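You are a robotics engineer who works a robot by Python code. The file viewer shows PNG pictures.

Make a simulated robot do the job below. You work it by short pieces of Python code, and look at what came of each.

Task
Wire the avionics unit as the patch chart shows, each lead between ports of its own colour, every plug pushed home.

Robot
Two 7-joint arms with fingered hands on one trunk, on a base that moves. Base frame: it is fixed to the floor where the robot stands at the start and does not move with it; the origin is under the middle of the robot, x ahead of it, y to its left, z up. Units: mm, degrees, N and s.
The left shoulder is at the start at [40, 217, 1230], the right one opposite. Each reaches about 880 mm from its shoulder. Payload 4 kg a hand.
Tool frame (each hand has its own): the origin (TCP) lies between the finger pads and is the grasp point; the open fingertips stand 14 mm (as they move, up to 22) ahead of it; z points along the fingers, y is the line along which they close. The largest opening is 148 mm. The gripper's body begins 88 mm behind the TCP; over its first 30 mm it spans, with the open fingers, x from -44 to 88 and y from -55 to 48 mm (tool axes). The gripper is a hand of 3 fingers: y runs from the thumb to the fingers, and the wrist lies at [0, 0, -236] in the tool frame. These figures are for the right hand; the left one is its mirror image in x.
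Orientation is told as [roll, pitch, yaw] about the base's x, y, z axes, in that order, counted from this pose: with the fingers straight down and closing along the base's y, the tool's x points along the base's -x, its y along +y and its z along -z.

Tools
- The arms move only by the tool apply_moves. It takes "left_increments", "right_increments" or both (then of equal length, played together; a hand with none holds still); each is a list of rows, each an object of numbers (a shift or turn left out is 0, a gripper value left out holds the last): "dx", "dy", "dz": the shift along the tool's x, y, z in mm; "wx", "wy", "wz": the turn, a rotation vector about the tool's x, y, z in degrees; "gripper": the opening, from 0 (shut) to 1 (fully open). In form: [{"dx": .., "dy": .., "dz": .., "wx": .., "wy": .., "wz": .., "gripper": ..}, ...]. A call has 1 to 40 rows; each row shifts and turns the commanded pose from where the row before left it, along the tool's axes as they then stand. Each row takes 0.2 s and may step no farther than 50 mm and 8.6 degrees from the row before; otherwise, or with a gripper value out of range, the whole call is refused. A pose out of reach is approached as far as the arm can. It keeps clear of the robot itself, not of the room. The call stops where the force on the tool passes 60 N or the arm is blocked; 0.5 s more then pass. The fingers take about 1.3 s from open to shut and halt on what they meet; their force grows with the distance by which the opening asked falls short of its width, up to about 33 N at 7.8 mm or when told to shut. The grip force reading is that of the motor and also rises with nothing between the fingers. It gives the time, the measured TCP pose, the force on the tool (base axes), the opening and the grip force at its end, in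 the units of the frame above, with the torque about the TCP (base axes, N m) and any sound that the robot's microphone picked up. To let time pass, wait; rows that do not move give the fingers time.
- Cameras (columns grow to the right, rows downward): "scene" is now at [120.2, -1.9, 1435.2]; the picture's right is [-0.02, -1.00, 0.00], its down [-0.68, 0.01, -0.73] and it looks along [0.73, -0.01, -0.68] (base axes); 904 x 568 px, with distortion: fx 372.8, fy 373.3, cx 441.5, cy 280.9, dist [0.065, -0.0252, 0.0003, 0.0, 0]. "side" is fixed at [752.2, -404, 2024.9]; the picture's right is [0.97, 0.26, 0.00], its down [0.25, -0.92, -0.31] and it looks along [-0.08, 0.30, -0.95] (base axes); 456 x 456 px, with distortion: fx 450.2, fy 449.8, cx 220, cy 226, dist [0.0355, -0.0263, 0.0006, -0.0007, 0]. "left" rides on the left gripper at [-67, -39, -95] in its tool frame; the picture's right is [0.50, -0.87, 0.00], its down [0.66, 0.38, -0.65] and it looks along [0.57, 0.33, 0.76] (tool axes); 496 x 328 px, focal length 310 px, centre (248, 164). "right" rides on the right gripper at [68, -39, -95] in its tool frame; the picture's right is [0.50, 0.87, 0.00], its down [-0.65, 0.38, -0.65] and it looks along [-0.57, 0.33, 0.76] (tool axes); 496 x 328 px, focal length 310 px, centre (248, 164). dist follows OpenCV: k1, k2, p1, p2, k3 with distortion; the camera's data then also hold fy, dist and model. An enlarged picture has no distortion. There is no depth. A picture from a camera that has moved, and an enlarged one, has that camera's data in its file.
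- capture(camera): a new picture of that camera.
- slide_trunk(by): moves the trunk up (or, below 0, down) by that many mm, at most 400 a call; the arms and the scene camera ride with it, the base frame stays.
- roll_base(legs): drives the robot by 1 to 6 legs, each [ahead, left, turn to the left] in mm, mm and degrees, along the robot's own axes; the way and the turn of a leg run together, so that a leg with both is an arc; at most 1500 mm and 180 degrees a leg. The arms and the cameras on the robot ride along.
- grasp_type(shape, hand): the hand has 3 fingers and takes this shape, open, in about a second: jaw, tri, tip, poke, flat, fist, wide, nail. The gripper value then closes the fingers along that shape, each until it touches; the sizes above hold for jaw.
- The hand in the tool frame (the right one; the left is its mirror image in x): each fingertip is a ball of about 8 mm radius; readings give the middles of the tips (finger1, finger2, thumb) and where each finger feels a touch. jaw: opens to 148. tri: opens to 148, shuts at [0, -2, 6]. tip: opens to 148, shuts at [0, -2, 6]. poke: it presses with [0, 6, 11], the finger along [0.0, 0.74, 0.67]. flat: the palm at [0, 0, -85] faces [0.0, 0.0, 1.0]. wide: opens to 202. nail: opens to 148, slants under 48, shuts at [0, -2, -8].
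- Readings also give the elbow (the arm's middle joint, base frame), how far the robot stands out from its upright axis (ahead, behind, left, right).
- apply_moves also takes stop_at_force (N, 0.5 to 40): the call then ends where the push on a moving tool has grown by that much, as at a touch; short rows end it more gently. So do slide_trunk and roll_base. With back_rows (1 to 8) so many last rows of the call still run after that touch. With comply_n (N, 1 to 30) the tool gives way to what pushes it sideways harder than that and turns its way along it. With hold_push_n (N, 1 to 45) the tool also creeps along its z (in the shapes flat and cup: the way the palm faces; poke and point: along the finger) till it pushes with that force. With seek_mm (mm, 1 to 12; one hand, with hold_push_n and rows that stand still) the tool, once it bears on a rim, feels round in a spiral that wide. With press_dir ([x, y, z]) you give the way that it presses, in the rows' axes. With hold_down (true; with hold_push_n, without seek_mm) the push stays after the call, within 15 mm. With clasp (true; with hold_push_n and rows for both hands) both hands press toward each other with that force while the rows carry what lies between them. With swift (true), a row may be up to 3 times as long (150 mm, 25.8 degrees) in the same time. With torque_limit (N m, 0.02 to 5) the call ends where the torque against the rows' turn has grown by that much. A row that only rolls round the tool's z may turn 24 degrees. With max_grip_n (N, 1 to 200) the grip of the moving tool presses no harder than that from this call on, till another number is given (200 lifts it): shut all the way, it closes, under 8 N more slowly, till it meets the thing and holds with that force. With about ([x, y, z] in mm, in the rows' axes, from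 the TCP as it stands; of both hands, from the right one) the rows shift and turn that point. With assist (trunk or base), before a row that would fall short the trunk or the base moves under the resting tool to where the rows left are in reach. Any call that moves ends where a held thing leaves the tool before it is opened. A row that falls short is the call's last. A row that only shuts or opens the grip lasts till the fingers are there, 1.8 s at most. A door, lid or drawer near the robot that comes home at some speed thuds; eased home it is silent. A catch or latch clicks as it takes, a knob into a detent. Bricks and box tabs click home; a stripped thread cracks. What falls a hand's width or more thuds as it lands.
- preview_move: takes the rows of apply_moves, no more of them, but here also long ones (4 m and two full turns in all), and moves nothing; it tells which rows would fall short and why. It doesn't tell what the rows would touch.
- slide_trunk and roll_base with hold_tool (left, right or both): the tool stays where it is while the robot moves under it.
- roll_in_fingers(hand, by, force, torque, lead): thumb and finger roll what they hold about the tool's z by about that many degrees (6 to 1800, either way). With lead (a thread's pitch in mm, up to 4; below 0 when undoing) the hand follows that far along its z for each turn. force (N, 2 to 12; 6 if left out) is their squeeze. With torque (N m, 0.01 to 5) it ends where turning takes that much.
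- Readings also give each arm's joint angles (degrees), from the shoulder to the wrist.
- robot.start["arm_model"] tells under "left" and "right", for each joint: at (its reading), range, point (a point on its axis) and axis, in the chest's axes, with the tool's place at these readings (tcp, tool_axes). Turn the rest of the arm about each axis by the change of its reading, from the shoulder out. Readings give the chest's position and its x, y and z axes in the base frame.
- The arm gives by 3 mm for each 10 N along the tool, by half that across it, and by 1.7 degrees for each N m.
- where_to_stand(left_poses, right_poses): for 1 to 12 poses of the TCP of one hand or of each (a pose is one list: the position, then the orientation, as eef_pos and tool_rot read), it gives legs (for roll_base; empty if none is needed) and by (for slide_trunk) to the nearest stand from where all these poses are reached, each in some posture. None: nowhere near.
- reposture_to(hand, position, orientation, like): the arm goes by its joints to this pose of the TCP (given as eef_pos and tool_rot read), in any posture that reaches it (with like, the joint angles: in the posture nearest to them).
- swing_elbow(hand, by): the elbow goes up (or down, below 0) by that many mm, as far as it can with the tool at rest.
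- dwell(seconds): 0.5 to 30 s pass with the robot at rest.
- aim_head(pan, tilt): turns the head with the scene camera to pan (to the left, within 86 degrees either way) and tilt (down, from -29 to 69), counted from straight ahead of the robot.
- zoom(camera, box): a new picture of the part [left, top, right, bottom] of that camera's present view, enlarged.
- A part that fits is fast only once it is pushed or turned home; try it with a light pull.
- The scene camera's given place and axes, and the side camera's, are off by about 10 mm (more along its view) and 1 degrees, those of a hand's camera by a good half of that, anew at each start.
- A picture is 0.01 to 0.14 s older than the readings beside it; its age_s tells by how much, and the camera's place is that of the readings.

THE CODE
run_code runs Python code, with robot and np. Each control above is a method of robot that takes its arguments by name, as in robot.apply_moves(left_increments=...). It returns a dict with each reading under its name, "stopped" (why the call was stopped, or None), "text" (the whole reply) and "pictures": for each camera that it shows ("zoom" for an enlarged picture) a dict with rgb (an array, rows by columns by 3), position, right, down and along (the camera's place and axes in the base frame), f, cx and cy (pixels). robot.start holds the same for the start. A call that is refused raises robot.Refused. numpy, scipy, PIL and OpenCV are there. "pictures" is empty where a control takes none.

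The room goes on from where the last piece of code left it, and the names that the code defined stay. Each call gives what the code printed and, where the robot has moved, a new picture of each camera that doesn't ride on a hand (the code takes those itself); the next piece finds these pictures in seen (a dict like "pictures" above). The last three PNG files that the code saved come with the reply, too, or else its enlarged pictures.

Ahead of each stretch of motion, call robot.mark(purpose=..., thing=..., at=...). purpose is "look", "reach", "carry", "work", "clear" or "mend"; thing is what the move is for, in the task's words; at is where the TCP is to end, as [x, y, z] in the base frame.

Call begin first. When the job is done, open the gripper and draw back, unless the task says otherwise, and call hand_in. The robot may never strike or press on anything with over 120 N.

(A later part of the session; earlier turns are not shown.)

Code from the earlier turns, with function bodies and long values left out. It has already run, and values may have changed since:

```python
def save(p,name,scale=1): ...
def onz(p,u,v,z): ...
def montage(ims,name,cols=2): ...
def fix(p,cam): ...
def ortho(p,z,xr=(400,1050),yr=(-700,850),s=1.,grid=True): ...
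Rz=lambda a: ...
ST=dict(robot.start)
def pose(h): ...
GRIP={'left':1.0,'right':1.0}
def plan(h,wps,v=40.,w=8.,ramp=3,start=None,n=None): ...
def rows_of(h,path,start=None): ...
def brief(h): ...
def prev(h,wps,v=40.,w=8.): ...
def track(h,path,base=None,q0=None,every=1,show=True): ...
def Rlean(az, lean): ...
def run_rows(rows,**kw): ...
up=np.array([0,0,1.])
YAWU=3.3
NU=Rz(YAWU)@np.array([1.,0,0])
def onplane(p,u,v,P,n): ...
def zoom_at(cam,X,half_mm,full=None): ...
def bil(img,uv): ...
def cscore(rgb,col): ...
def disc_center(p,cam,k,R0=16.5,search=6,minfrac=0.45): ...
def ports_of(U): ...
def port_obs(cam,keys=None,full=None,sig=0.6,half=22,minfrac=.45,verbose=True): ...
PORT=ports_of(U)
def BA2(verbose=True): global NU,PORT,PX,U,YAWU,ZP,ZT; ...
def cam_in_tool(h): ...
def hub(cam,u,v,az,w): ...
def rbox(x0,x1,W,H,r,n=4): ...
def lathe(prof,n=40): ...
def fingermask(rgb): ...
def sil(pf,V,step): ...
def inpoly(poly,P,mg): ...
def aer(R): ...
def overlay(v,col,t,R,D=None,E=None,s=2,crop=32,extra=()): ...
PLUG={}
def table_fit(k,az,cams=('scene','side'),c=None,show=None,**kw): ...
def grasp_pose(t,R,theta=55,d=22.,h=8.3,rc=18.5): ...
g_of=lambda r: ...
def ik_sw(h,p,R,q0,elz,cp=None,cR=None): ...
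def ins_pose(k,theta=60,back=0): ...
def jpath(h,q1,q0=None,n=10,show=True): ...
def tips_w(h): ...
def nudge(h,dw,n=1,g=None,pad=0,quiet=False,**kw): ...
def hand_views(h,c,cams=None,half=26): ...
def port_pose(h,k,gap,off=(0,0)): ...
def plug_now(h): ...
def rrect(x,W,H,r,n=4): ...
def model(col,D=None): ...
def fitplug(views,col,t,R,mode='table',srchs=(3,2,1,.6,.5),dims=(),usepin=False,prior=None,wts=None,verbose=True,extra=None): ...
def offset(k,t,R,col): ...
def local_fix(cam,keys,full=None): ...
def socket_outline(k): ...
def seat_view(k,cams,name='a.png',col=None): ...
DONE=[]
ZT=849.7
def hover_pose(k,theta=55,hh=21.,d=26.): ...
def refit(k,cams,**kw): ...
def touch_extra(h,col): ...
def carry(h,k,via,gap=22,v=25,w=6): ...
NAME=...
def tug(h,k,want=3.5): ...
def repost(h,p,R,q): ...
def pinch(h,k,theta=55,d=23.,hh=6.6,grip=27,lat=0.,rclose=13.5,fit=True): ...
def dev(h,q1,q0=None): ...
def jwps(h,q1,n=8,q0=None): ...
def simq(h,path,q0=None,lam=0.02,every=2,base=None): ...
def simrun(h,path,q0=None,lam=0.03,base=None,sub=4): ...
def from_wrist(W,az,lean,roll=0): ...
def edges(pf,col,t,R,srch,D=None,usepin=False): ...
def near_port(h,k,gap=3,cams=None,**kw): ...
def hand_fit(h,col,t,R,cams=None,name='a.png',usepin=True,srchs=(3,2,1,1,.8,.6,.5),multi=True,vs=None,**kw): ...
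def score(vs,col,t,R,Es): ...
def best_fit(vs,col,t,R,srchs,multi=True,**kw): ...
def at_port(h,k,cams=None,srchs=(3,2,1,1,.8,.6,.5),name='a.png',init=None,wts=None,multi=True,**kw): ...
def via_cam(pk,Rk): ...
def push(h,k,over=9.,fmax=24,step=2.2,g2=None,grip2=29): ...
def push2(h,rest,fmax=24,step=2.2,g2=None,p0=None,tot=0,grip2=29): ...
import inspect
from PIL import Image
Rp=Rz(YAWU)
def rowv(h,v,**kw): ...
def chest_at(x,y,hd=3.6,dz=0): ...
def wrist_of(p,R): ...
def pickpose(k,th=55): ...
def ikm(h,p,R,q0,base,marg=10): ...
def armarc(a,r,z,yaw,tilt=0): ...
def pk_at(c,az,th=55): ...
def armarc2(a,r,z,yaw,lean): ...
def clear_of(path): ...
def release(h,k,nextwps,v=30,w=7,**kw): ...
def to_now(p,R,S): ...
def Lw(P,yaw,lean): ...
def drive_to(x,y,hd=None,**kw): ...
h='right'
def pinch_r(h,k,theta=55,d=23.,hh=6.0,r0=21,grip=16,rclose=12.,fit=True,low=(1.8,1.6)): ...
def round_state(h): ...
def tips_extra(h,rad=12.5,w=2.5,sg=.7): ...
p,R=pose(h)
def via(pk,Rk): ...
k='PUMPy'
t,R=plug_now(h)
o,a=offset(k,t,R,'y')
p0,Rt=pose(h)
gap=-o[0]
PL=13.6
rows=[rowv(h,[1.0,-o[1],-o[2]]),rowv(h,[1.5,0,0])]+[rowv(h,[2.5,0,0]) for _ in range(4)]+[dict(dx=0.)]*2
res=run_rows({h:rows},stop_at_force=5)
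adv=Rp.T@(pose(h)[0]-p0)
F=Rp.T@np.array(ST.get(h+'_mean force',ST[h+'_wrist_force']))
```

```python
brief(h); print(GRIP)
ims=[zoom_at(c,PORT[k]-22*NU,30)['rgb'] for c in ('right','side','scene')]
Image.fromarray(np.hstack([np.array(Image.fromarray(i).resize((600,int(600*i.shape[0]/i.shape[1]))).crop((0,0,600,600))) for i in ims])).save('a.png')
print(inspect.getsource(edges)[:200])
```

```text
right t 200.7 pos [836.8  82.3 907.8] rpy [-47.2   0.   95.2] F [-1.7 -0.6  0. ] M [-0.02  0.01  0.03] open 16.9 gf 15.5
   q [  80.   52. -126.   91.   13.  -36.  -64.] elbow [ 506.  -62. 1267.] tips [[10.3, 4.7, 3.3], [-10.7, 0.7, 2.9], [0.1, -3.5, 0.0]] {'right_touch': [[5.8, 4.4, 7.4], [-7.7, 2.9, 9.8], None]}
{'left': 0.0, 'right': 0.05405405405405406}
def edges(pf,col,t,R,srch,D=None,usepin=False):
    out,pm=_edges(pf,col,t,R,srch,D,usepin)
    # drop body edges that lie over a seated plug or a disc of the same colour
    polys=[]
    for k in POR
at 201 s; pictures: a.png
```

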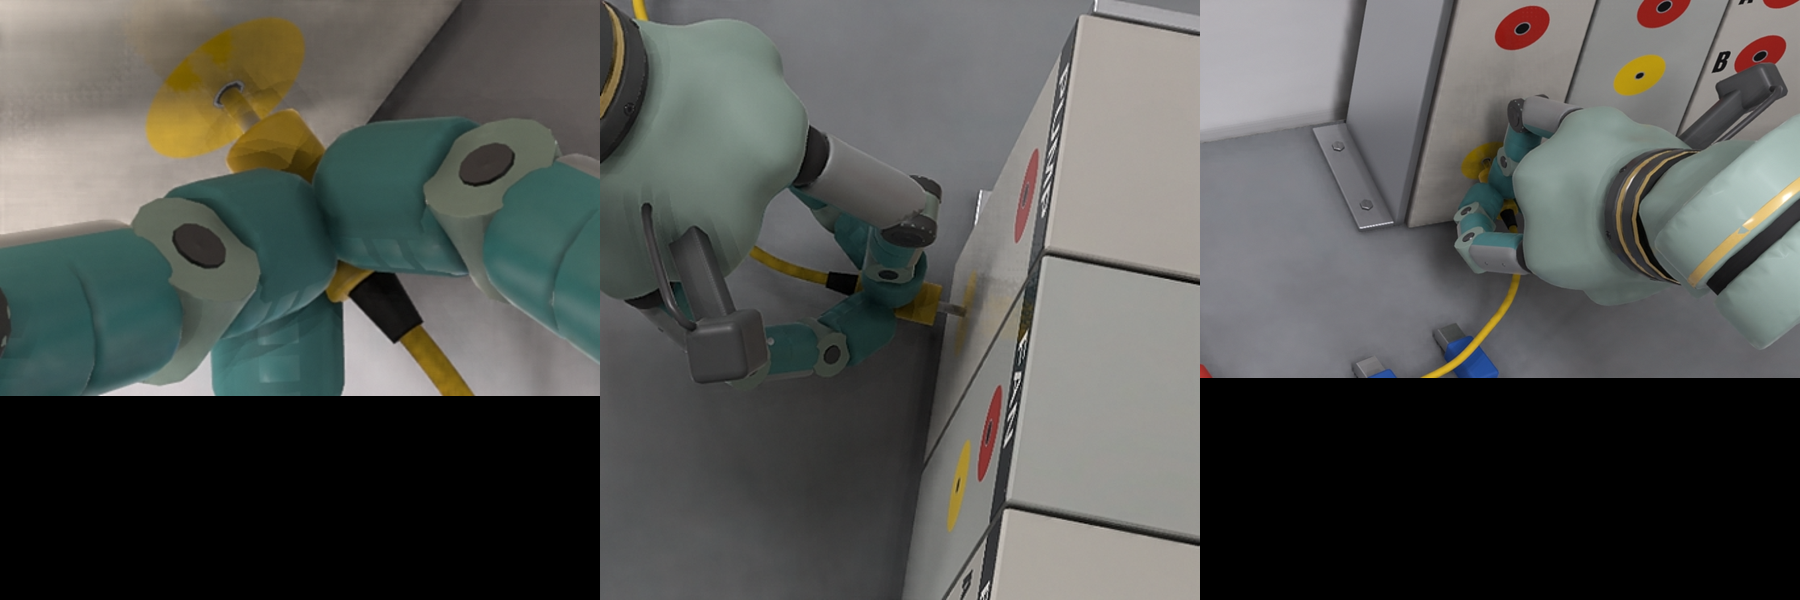

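```python
p0,Rt=pose(h)
rows=[rowv(h,[0.5,-1.6,1.9]),rowv(h,[1.5,0,0])]+[rowv(h,[2.,0,0]) for _ in range(3)]+[dict(dx=0.)]*2
res=run_rows({h:rows},stop_at_force=9); adv=Rp.T@(pose(h)[0]-p0); F=Rp.T@np.array(ST.get(h+'_mean force',ST[h+'_wrist_force']))
print('adv',adv.round(1),'F',F.round(1)); brief(h)
out=at_port(h,k,multi=False,srchs=(3,2,1,1,.8,.6,.5))
```

```text
adv [ 4.4 -1.7  1.4] F [-5.7 -0.4  0.4]
right t 202.3 pos [841.3  80.9 909.2] rpy [-47.    0.   95.3] F [-6.1 -0.8  1. ] M [-0.01  0.05  0.  ] open 16.8 gf 16.5
   q [  81.   51. -127.   89.   14.  -34.  -65.] elbow [ 514.  -59. 1265.] tips [[10.3, 4.7, 3.3], [-11.1, 1.0, 2.5], [0.1, -3.5, 0.0]] {'right_touch': [[6.2, 4.6, 7.8], [-6.8, 2.9, 9.2], None]}
right [('PUMPy', 0.58)] [ 0.38  0.57  0.07 -0.02  0.02  0.  ]
side [('FANy', 0.65), ('FANr', 0.82), ('B', 0.79), ('A', 0.78)] [ 0.    0.01  0.    0.   -0.    0.01]
fit t [861.71  82.05 901.03] az/el/roll [ 0.3  5.4 -0.5] n [(28, 38, 59), (51, 27, 22)] scores [161]
tips in plug frame [[-20.0, -11.4, 4.3], [-19.6, 10.0, 7.7], [-16.9, -1.1, 12.4]] theta 41.4
PUMPy tip (gap,left,up) [-7.45 -0.94  1.86] yaw/pitch/roll [-3.4  5.4 -0.5]
at 202 s; pictures: scene, side, a.png
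```

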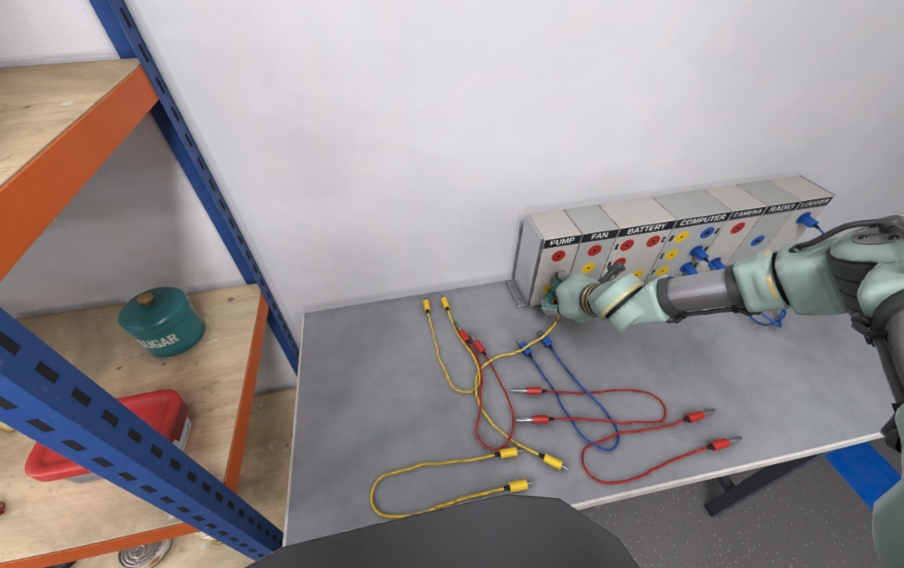

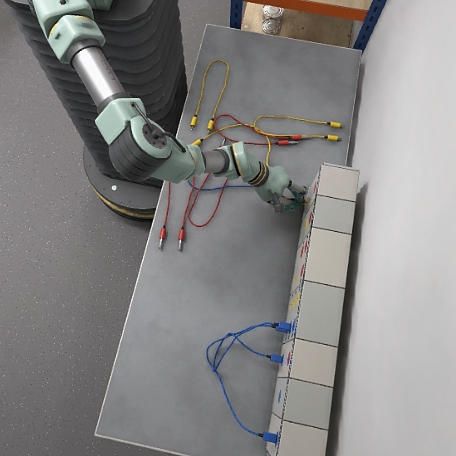

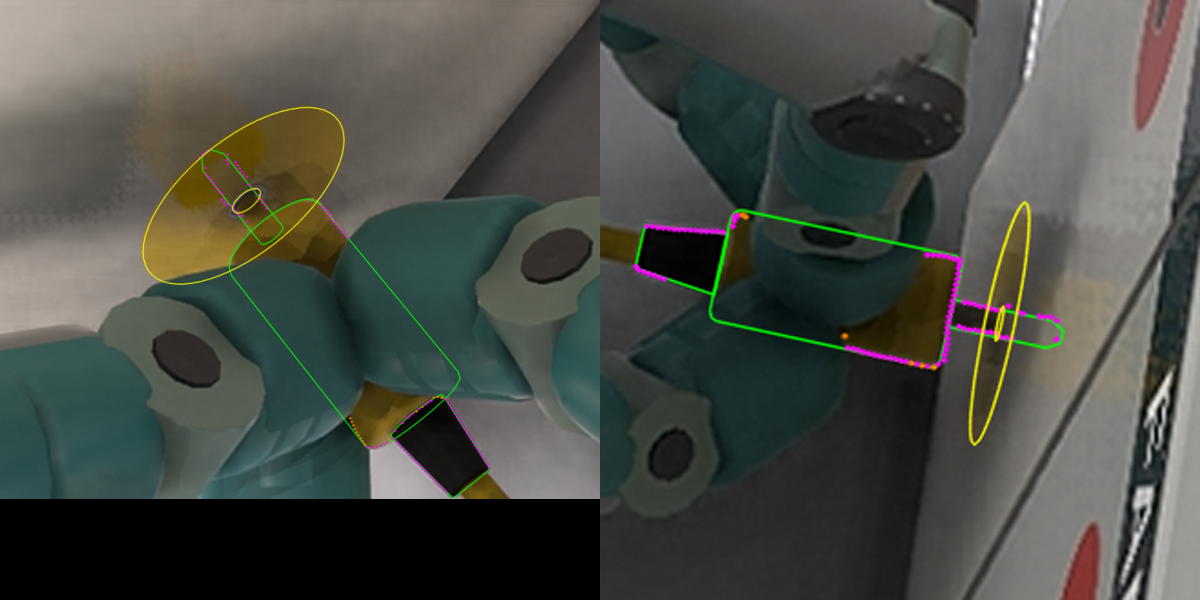

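```python
ok=push2(h,6.1+3.5,fmax=14,step=2.4,tot=6.1,grip2=17); print(ok); brief(h)
ims=seat_view(k,('right','side','scene'))
```

```text
STOP: stopped in row 4 (right hand): the held thing left the tool; the commanded pose is now the measured one ['stopped in row 4 (right hand): the held thing left the tool; the commanded pose is now the measured one']
pushed: adv [8.  0.3 0.7] of 6.1 F [-5.7 -0.4  0.4] tips [[11.6, 2.6, 2.8], [-10.9, -0.2, 2.8], [-0.2, -4.6, -0.2]] gf 16.5
False
right t 203.6 pos [849.3  81.7 909.9] rpy [-46.8   0.2  95.5] F [0.1 0.3 0.8] M [ 0.    0.   -0.01] open 16.8 gf 16.5
   q [  81.   50. -127.   88.   14.  -33.  -66.] elbow [ 514.  -54. 1267.] tips [[11.6, 2.6, 2.8], [-10.9, -0.2, 2.8], [-0.2, -4.6, -0.2]] {'right_touch': [[5.7, 3.8, 8.7], [-7.2, 2.9, 9.1], None]}
at 204 s; pictures: scene, side, a.png
```

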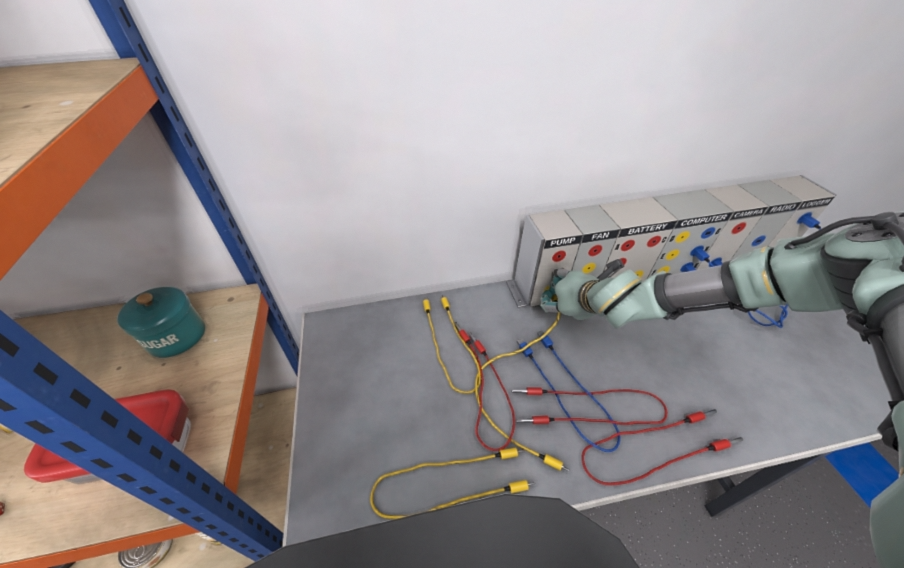

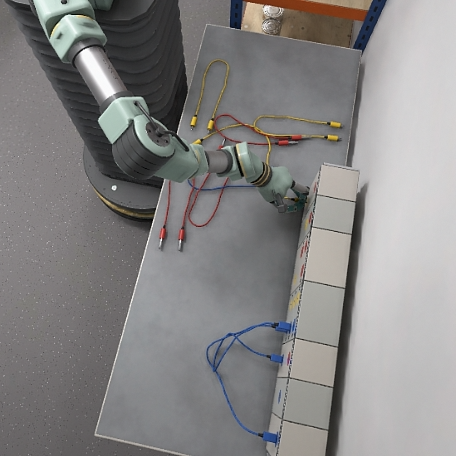

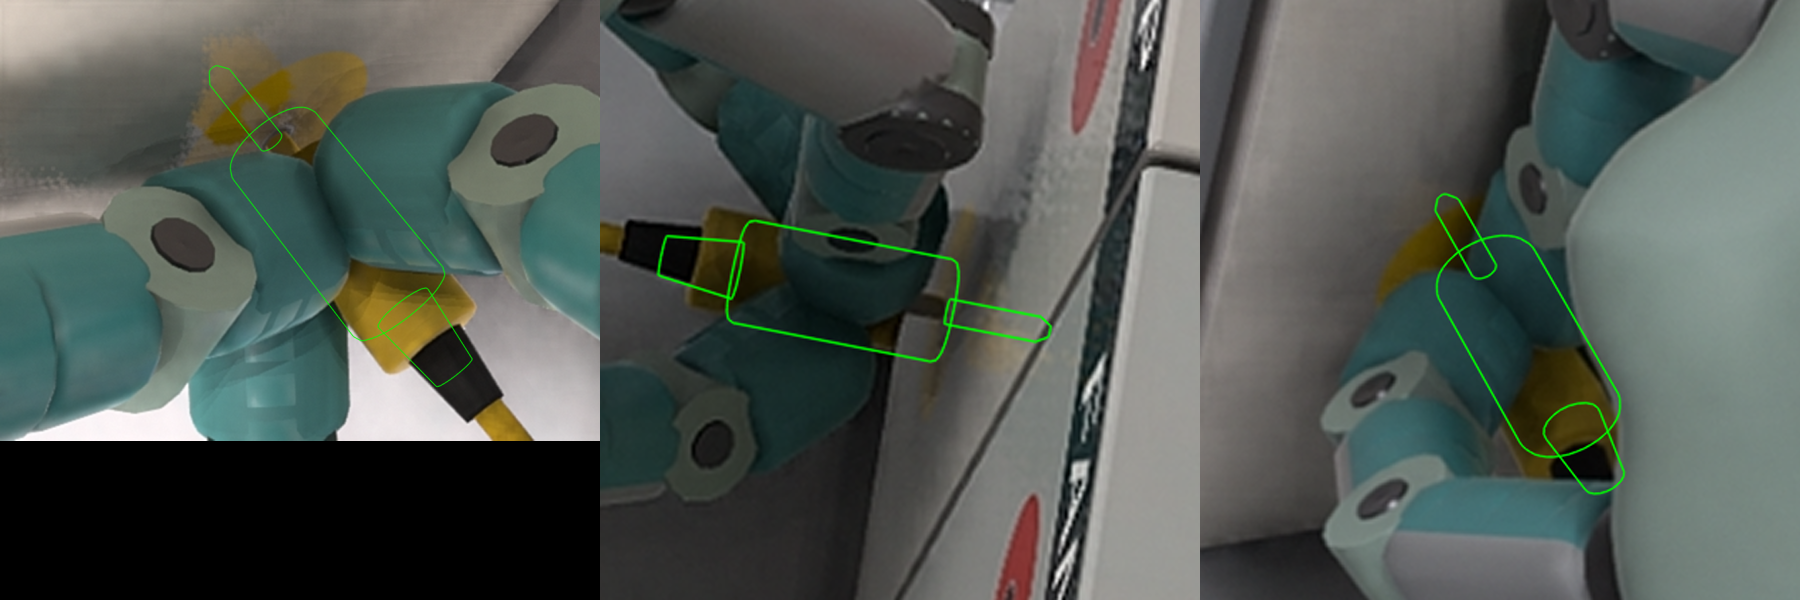

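```python
print('tips',((tips_w(h)-PORT[k])@Rp).round(1).tolist())
t=PORT[k]-5.0*NU; R=Rp.copy()
def regrip_pose(t,R,theta=66,d=22.,dz=-4.5):
    Rt=Rlean(YAWU,theta); Pc=t-d*R[:,0]+[0,0,dz]; return Pc-Rt@np.array([0,7.,4.5]),Rt
gp,gR=regrip_pose(t,R); p,Rt=pose(h); print(p,gp)
robot.mark(purpose='mend',thing='yellow lead plug in PUMP port: take it below its axis',at=gp.round().tolist())
rows=[rowv(h,[-1,0,2.5],gripper=g_of(16)),rowv(h,[-5,0,1.5],gripper=g_of(21))]
st=(p+Rp@np.array([-6,0,4.]),Rt); GRIP[h]=g_of(21)
path=plan(h,[(gp+[0,0,1.5],gR,None)],v=8,w=4.5,ramp=2,start=st)
res=run_rows({h:rows+rows_of(h,path,st)}); brief(h)
out=at_port(h,k,cams=('right','scene','side'),init=(t,R),srchs=(3,2,1,1,.8,.6,.5))
```

```text
tips [[-17.8, -11.3, 5.7], [-16.6, 11.3, 7.6], [-15.5, 0.6, 12.9]]
[849.3  81.7 909.9] [839.551  80.774 904.17 ]
right t 205.8 pos [837.3  80.4 906.5] rpy [-66.1  -0.3  93.5] F [ 0.7  0.2 -0.3] M [ 0.   -0.04 -0.01] open 25.5 gf 0.0
   q [  58.   54. -106.   89.  -20.  -48.  -42.] elbow [ 467.  -70. 1189.] tips [[17.5, 10.7, 6.0], [-18.1, 10.3, 6.2], [-0.5, -20.8, 6.7]] {}
right [('PUMPy', 0.56)] [ 0.23 -0.07 -0.    0.    0.01  0.  ]
scene [('PUMPy', 0.42), ('FANy', 1.0), ('PUMPr', 1.0), ('FANr', 1.0), ('B', 1.0), ('A', 1.0)] [ 0.04  0.01 -0.07 -0.01  0.03 -0.  ]
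side [('FANy', 0.74), ('PUMPr', 0.42), ('FANr', 0.83), ('B', 0.53), ('A', 0.75)] [ 0.    0.01 -0.   -0.   -0.    0.  ]
fit t [861.87  82.54 900.49] az/el/roll [1.5 2.1 0.1] n [(109, 18, 53), (84, 8, 24), (65, 26, 24)] scores [320, 321, 319, 323, 319]
tips in plug frame [[-23.1, -18.9, -5.4], [-24.0, 16.7, -5.0], [-9.2, -0.5, 22.7]] theta 63.9
PUMPy tip (gap,left,up) [-7.7  -0.19  0.56] yaw/pitch/roll [-2.2  2.1  0.1]
at 206 s; pictures: scene, side, a.png
```

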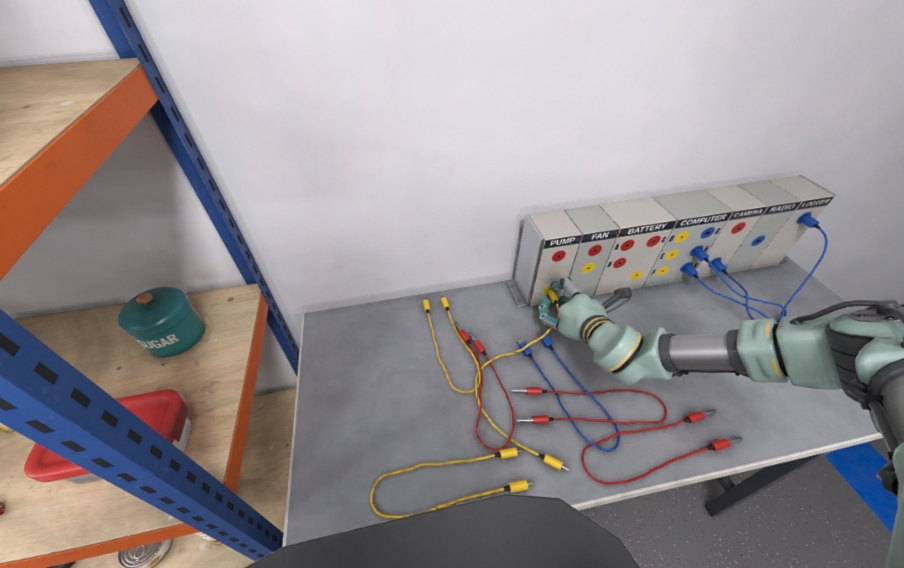

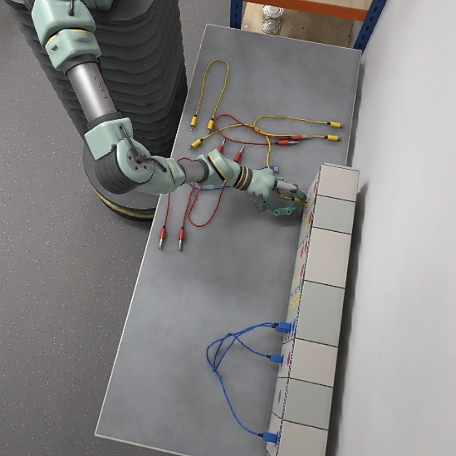

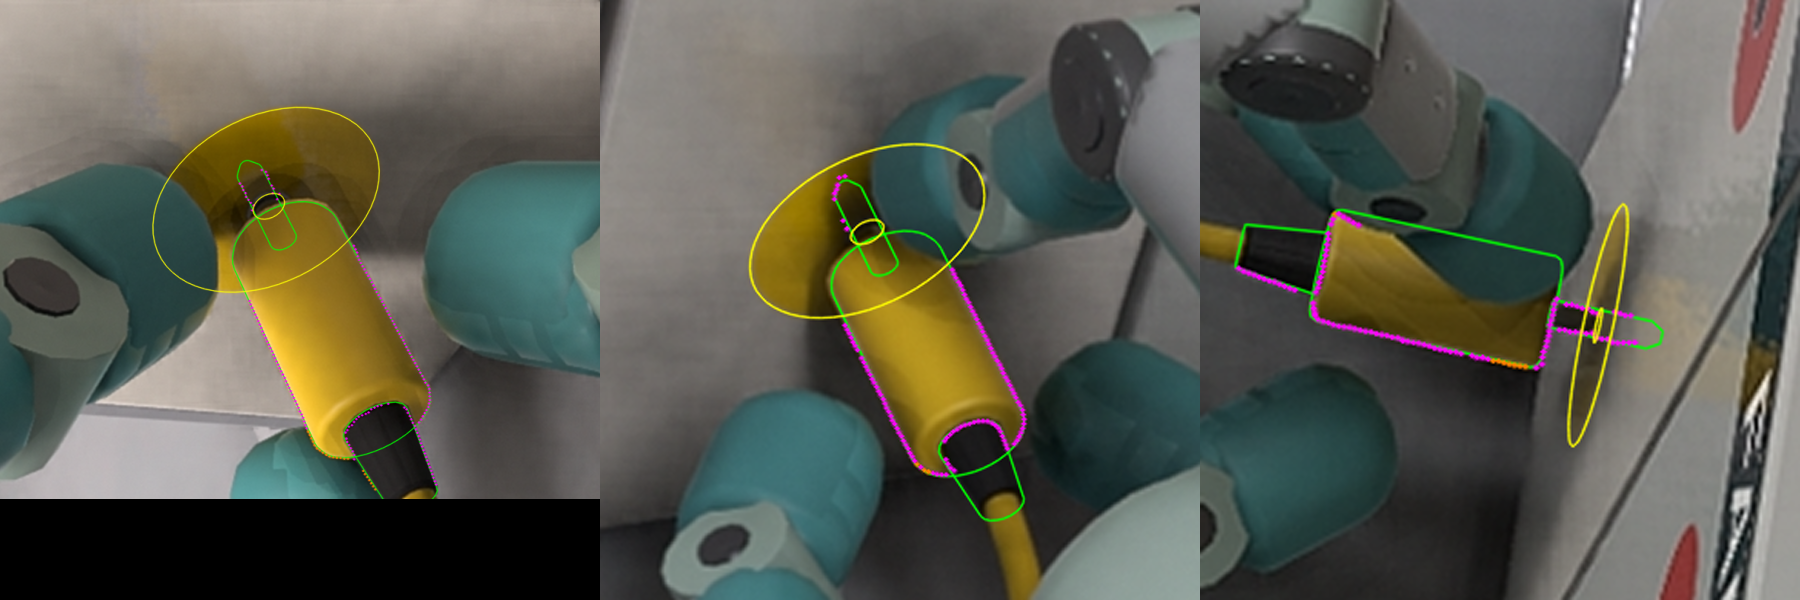

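```python
t,R=out[0],out[1]
rows=[rowv(h,[0,1.0,-2.0]),dict(gripper=g_of(11)),dict(dx=0.)]
res=run_rows({h:rows},max_grip_n=29); brief(h); round_state(h); print('tips',((tips_w(h)-t)@R).round(1).tolist())
robot.mark(purpose='work',thing='push the plug home in '+NAME[k],at=(pose(h)[0]+6*NU).round().tolist())
ST.pop(h+'_mean force',None)
ok=push2(h,5.9+8,fmax=22,step=2.8,tot=5.9); print(ok); round_state(h)
print('tips',((tips_w(h)-PORT[k])@Rp).round(1).tolist())
ims=seat_view(k,('right','side','scene'))
```

```text
right t 207.3 pos [838.3  81.5 904.4] rpy [-66.1  -0.3  93.5] F [1.7 0.4 0.3] M [ 0.02 -0.01  0.01] open 13.9 gf 20.8
   q [  58.   54. -106.   88.  -20.  -48.  -42.] elbow [ 468.  -70. 1191.] tips [[11.5, 5.3, 4.9], [-11.0, 4.5, 5.3], [0.1, -10.8, 3.4]] {'right_touch': [[7.0, 3.0, 4.3], [-7.2, 4.3, 4.6], [0.3, -7.0, 5.7]]}
t 207.3 theta 58.8 fingers above axis [-3.  -2.5] radius 11.6 normals deg [-27.  -8.] open 13.9 gf 20.8
tips [[-20.9, -11.8, -2.2], [-21.0, 10.7, -1.5], [-15.6, -0.3, 13.0]]
STOP: None ['heard: snap']
pushed: adv [ 7.5  0.  -0.8] of 5.9 F [-9.6 -0.4  2.2] tips [[10.7, 5.6, 4.8], [-11.1, 5.6, 4.9], [-0.5, -10.9, 2.6]] gf 28.8
True
t 208.9 theta 68.9 fingers above axis [-4.4 -4.5] radius 11.8 normals deg [-19. -17.] open 14.7 gf 28.8
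tips [[-19.9, -9.8, -4.0], [-19.8, 12.0, -3.9], [-15.1, 1.3, 12.0]]
at 209 s; pictures: scene, side, a.png
```

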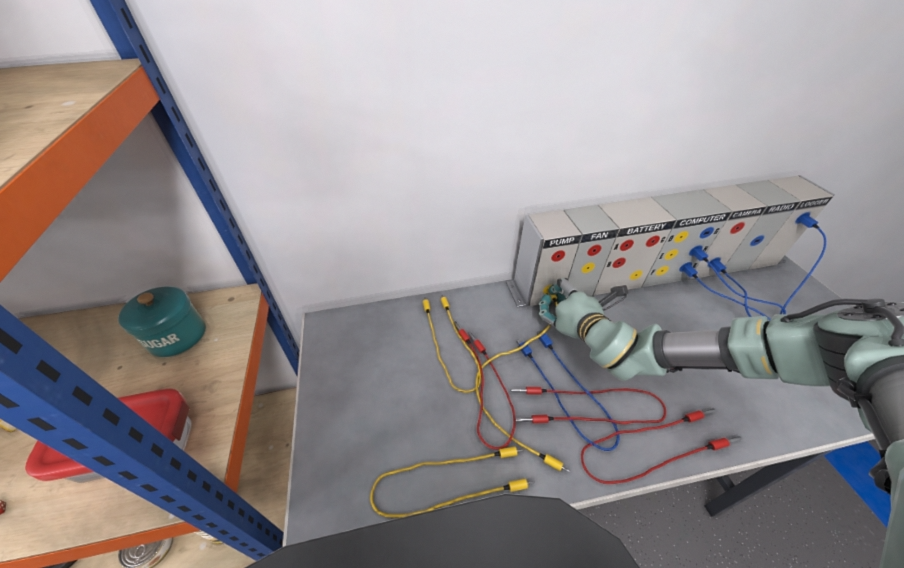

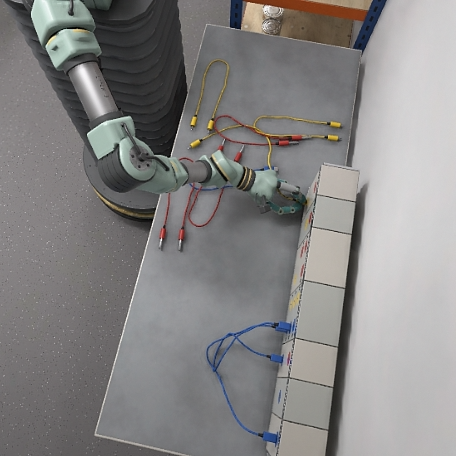

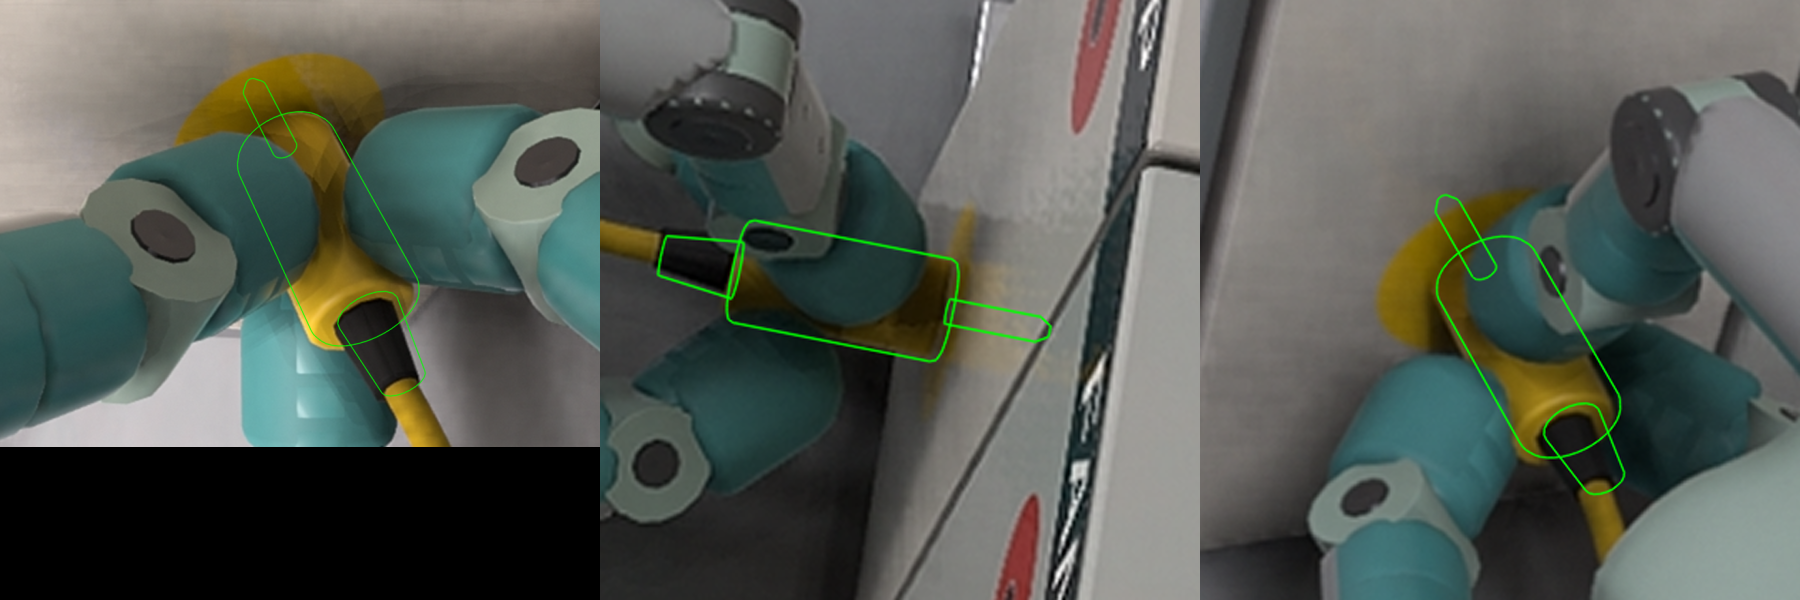

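```python
f=tug(h,k); DONE.append(k)
z=robot.zoom(camera='scene',box=[350,270,750,530])['pictures']['zoom']; save(z,'a.png',1.5); zs=fix(z,'scene')
z2=robot.zoom(camera='side',box=[150,50,360,260])['pictures']['zoom']; save(z2,'b.png',2)
```

```text
pull: moved [-0.5  0.   0.2] F [-2.  -1.   1.3]
at 210 s; pictures: scene, side, a.png, b.png
```

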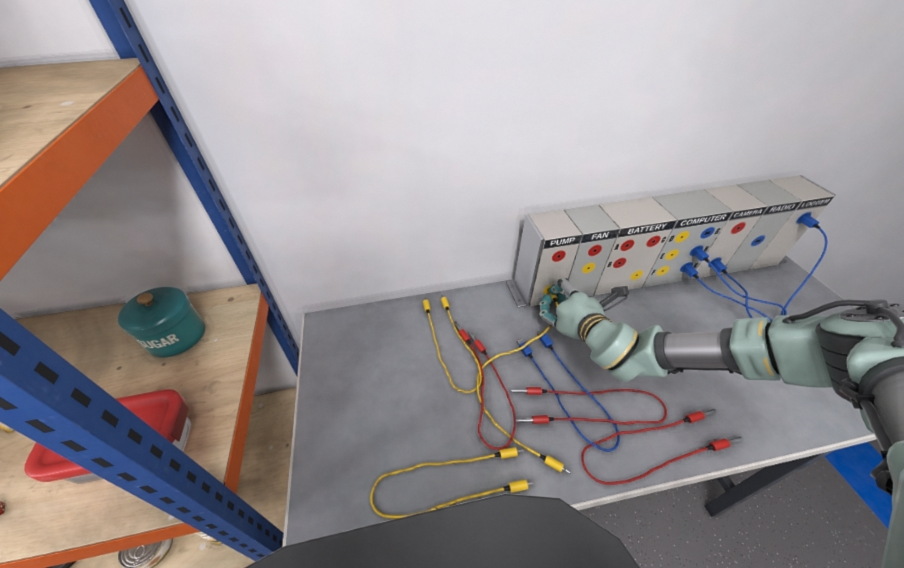

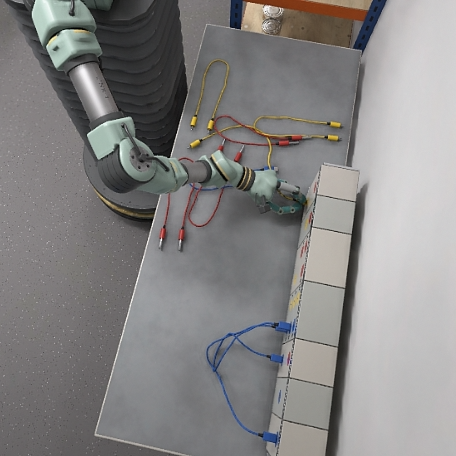

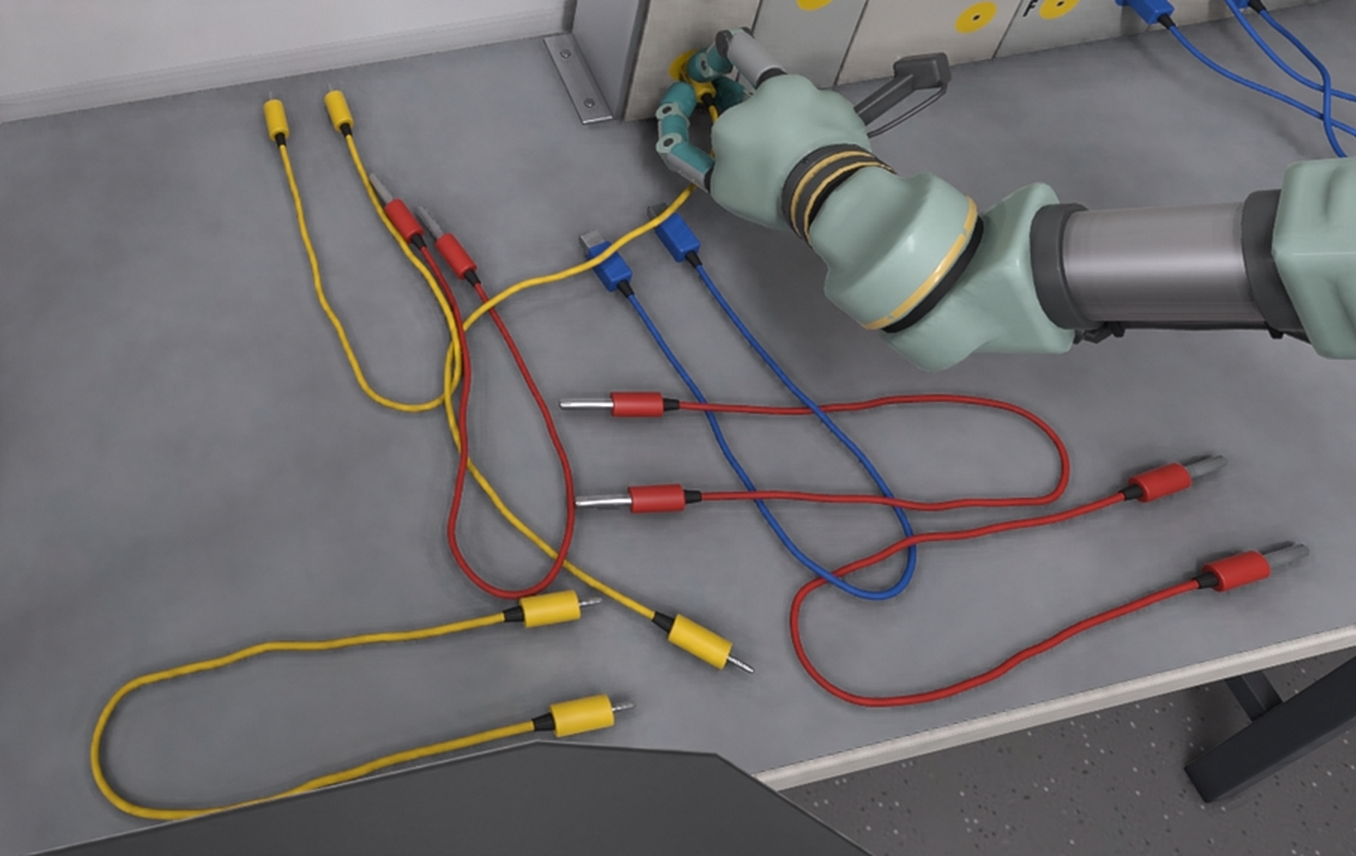

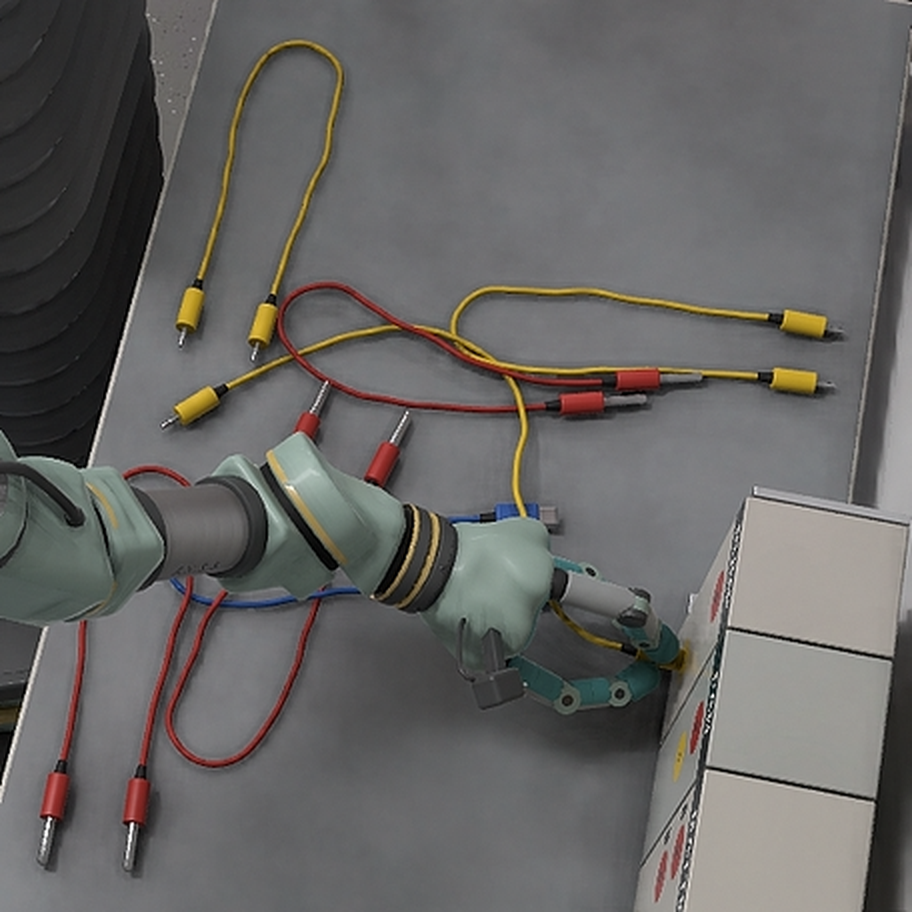

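```python
p0=pose(h)[0]; nudge(h,-4.2*NU,n=2,pad=3,quiet=True); print('pull: moved',(Rp.T@(pose(h)[0]-p0)).round(1),'F',(Rp.T@np.array(ST[h+'_mean force'])).round(1))
seat_view(k,('right','side'),name=None)
z=fix(robot.zoom(camera='scene',box=[400,285,600,485])['pictures']['zoom'],'scene'); 
Image.fromarray(ortho(z,ZT+4,(500,960),(130,420),s=2.6)).save('a.png')
ims=[zoom_at('scene',np.array(c+(ZT+4,),float),45)['rgb'] for c in ((700,275),(590,255),(575,40))]
montage(ims,'b.png',2)
```

```text
pull: moved [-0.6 -0.8  1.3] F [ 5.5 -0.6 -0. ]
at 212 s; pictures: scene, side, a.png, b.png
```

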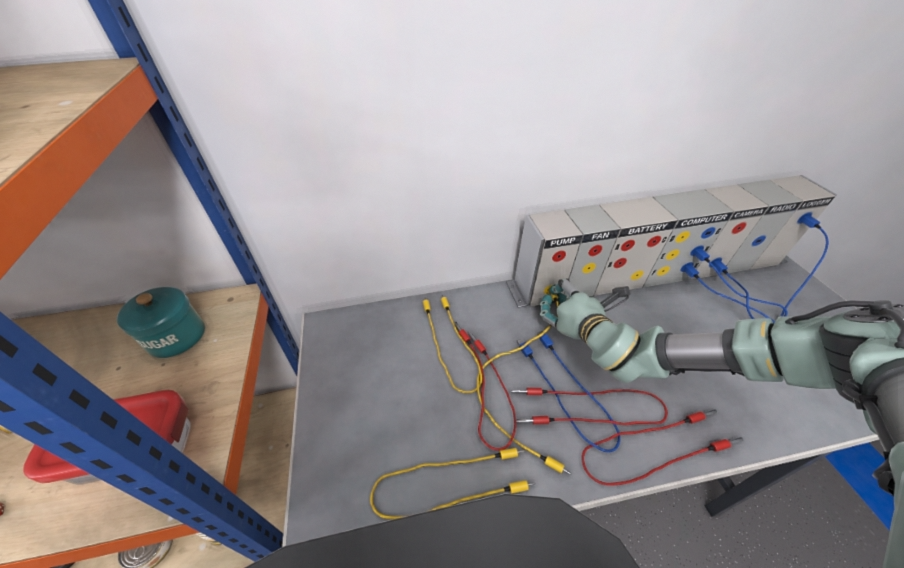

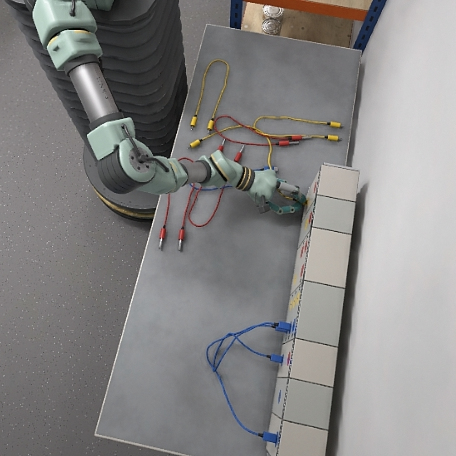

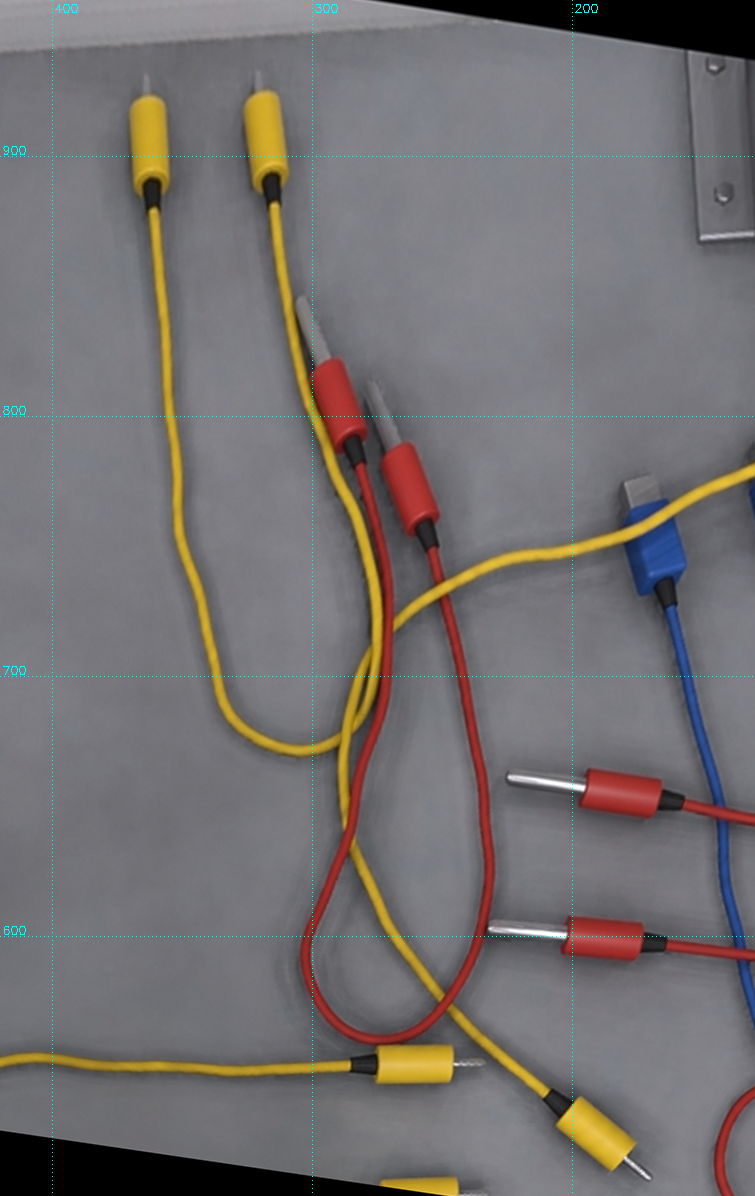

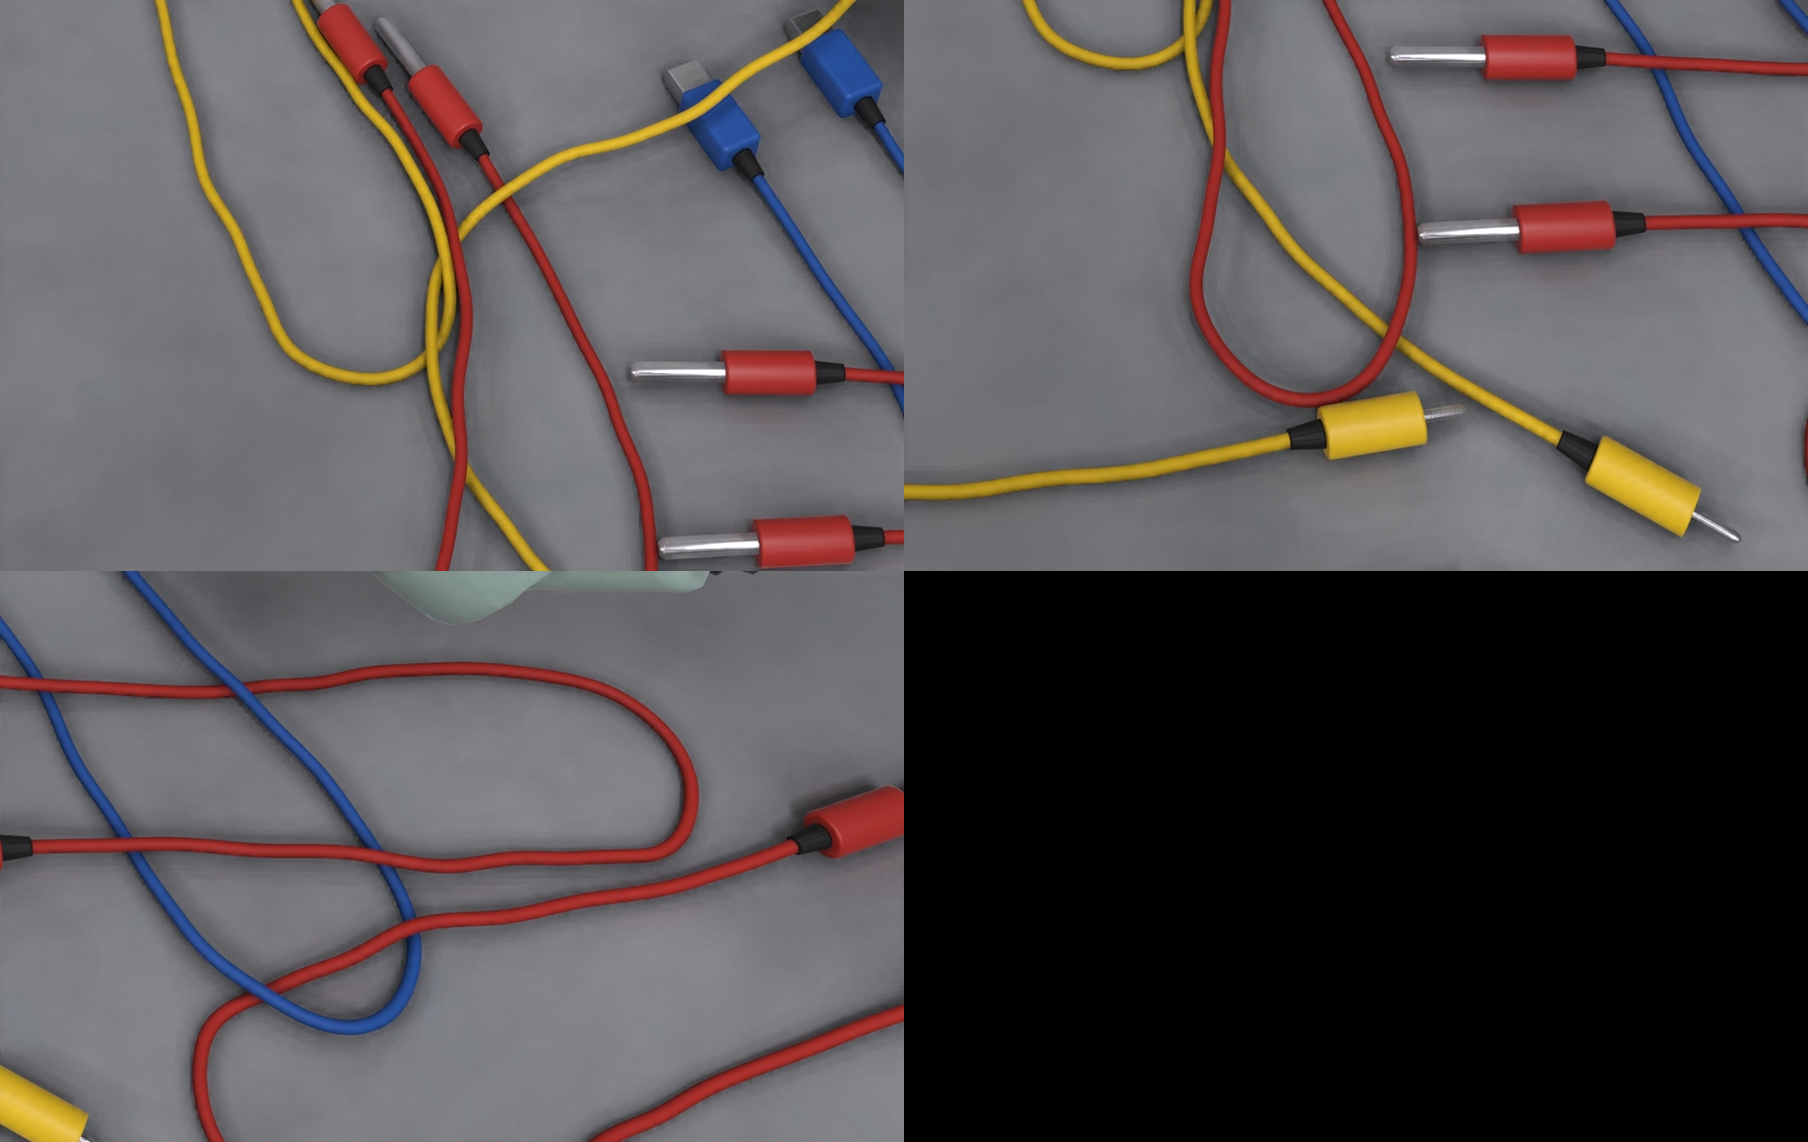

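```python
ims=table_fit('Y3a',8,cams=('scene','side'),c=(905,318,ZT+7),srchs=(6,4,3,2,1,.6,.5),usepin=True)
def wall_x():
    return onz(zs,300/1.5,85/1.5,ZT),onz(zs,20/1.5,120/1.5,ZT)
print(wall_x())
k='Y3a'; hp,hR=grasp_pose(*PLUG[k],theta=55,d=26,h=22,rc=21); p,R=pose(h)
nx=[(np.array([775,105,950.]),Rlean(5,58),g_of(22)),(np.array([800,240,945.]),Rlean(6,55),None),(hp,hR,g_of(21))]
prev(h,[(p-22*NU+6*up,R,None)]+nx)
montage(ims,'a.png',2)
```

```text
fit t [915.59 319.88 857.14] az/el/roll [ 7.42  0.   -0.  ] n [(118, 23, 35), (104, 29, 14)] rms 0.31 sd [0.13 0.04 0.1  0.01 0.01 0.21] {}
(array([937.801, 341.137, 849.7  ]), array([935.022, 541.795, 849.7  ]))
12 rows: every row is in reach
right fingertips at the last pose, as now bent (base frame): [[890.0, 306.0, 875.0], [887.0, 328.0, 874.0], [897.0, 318.0, 888.0]]
at 212 s; pictures: scene, side, a.png
```

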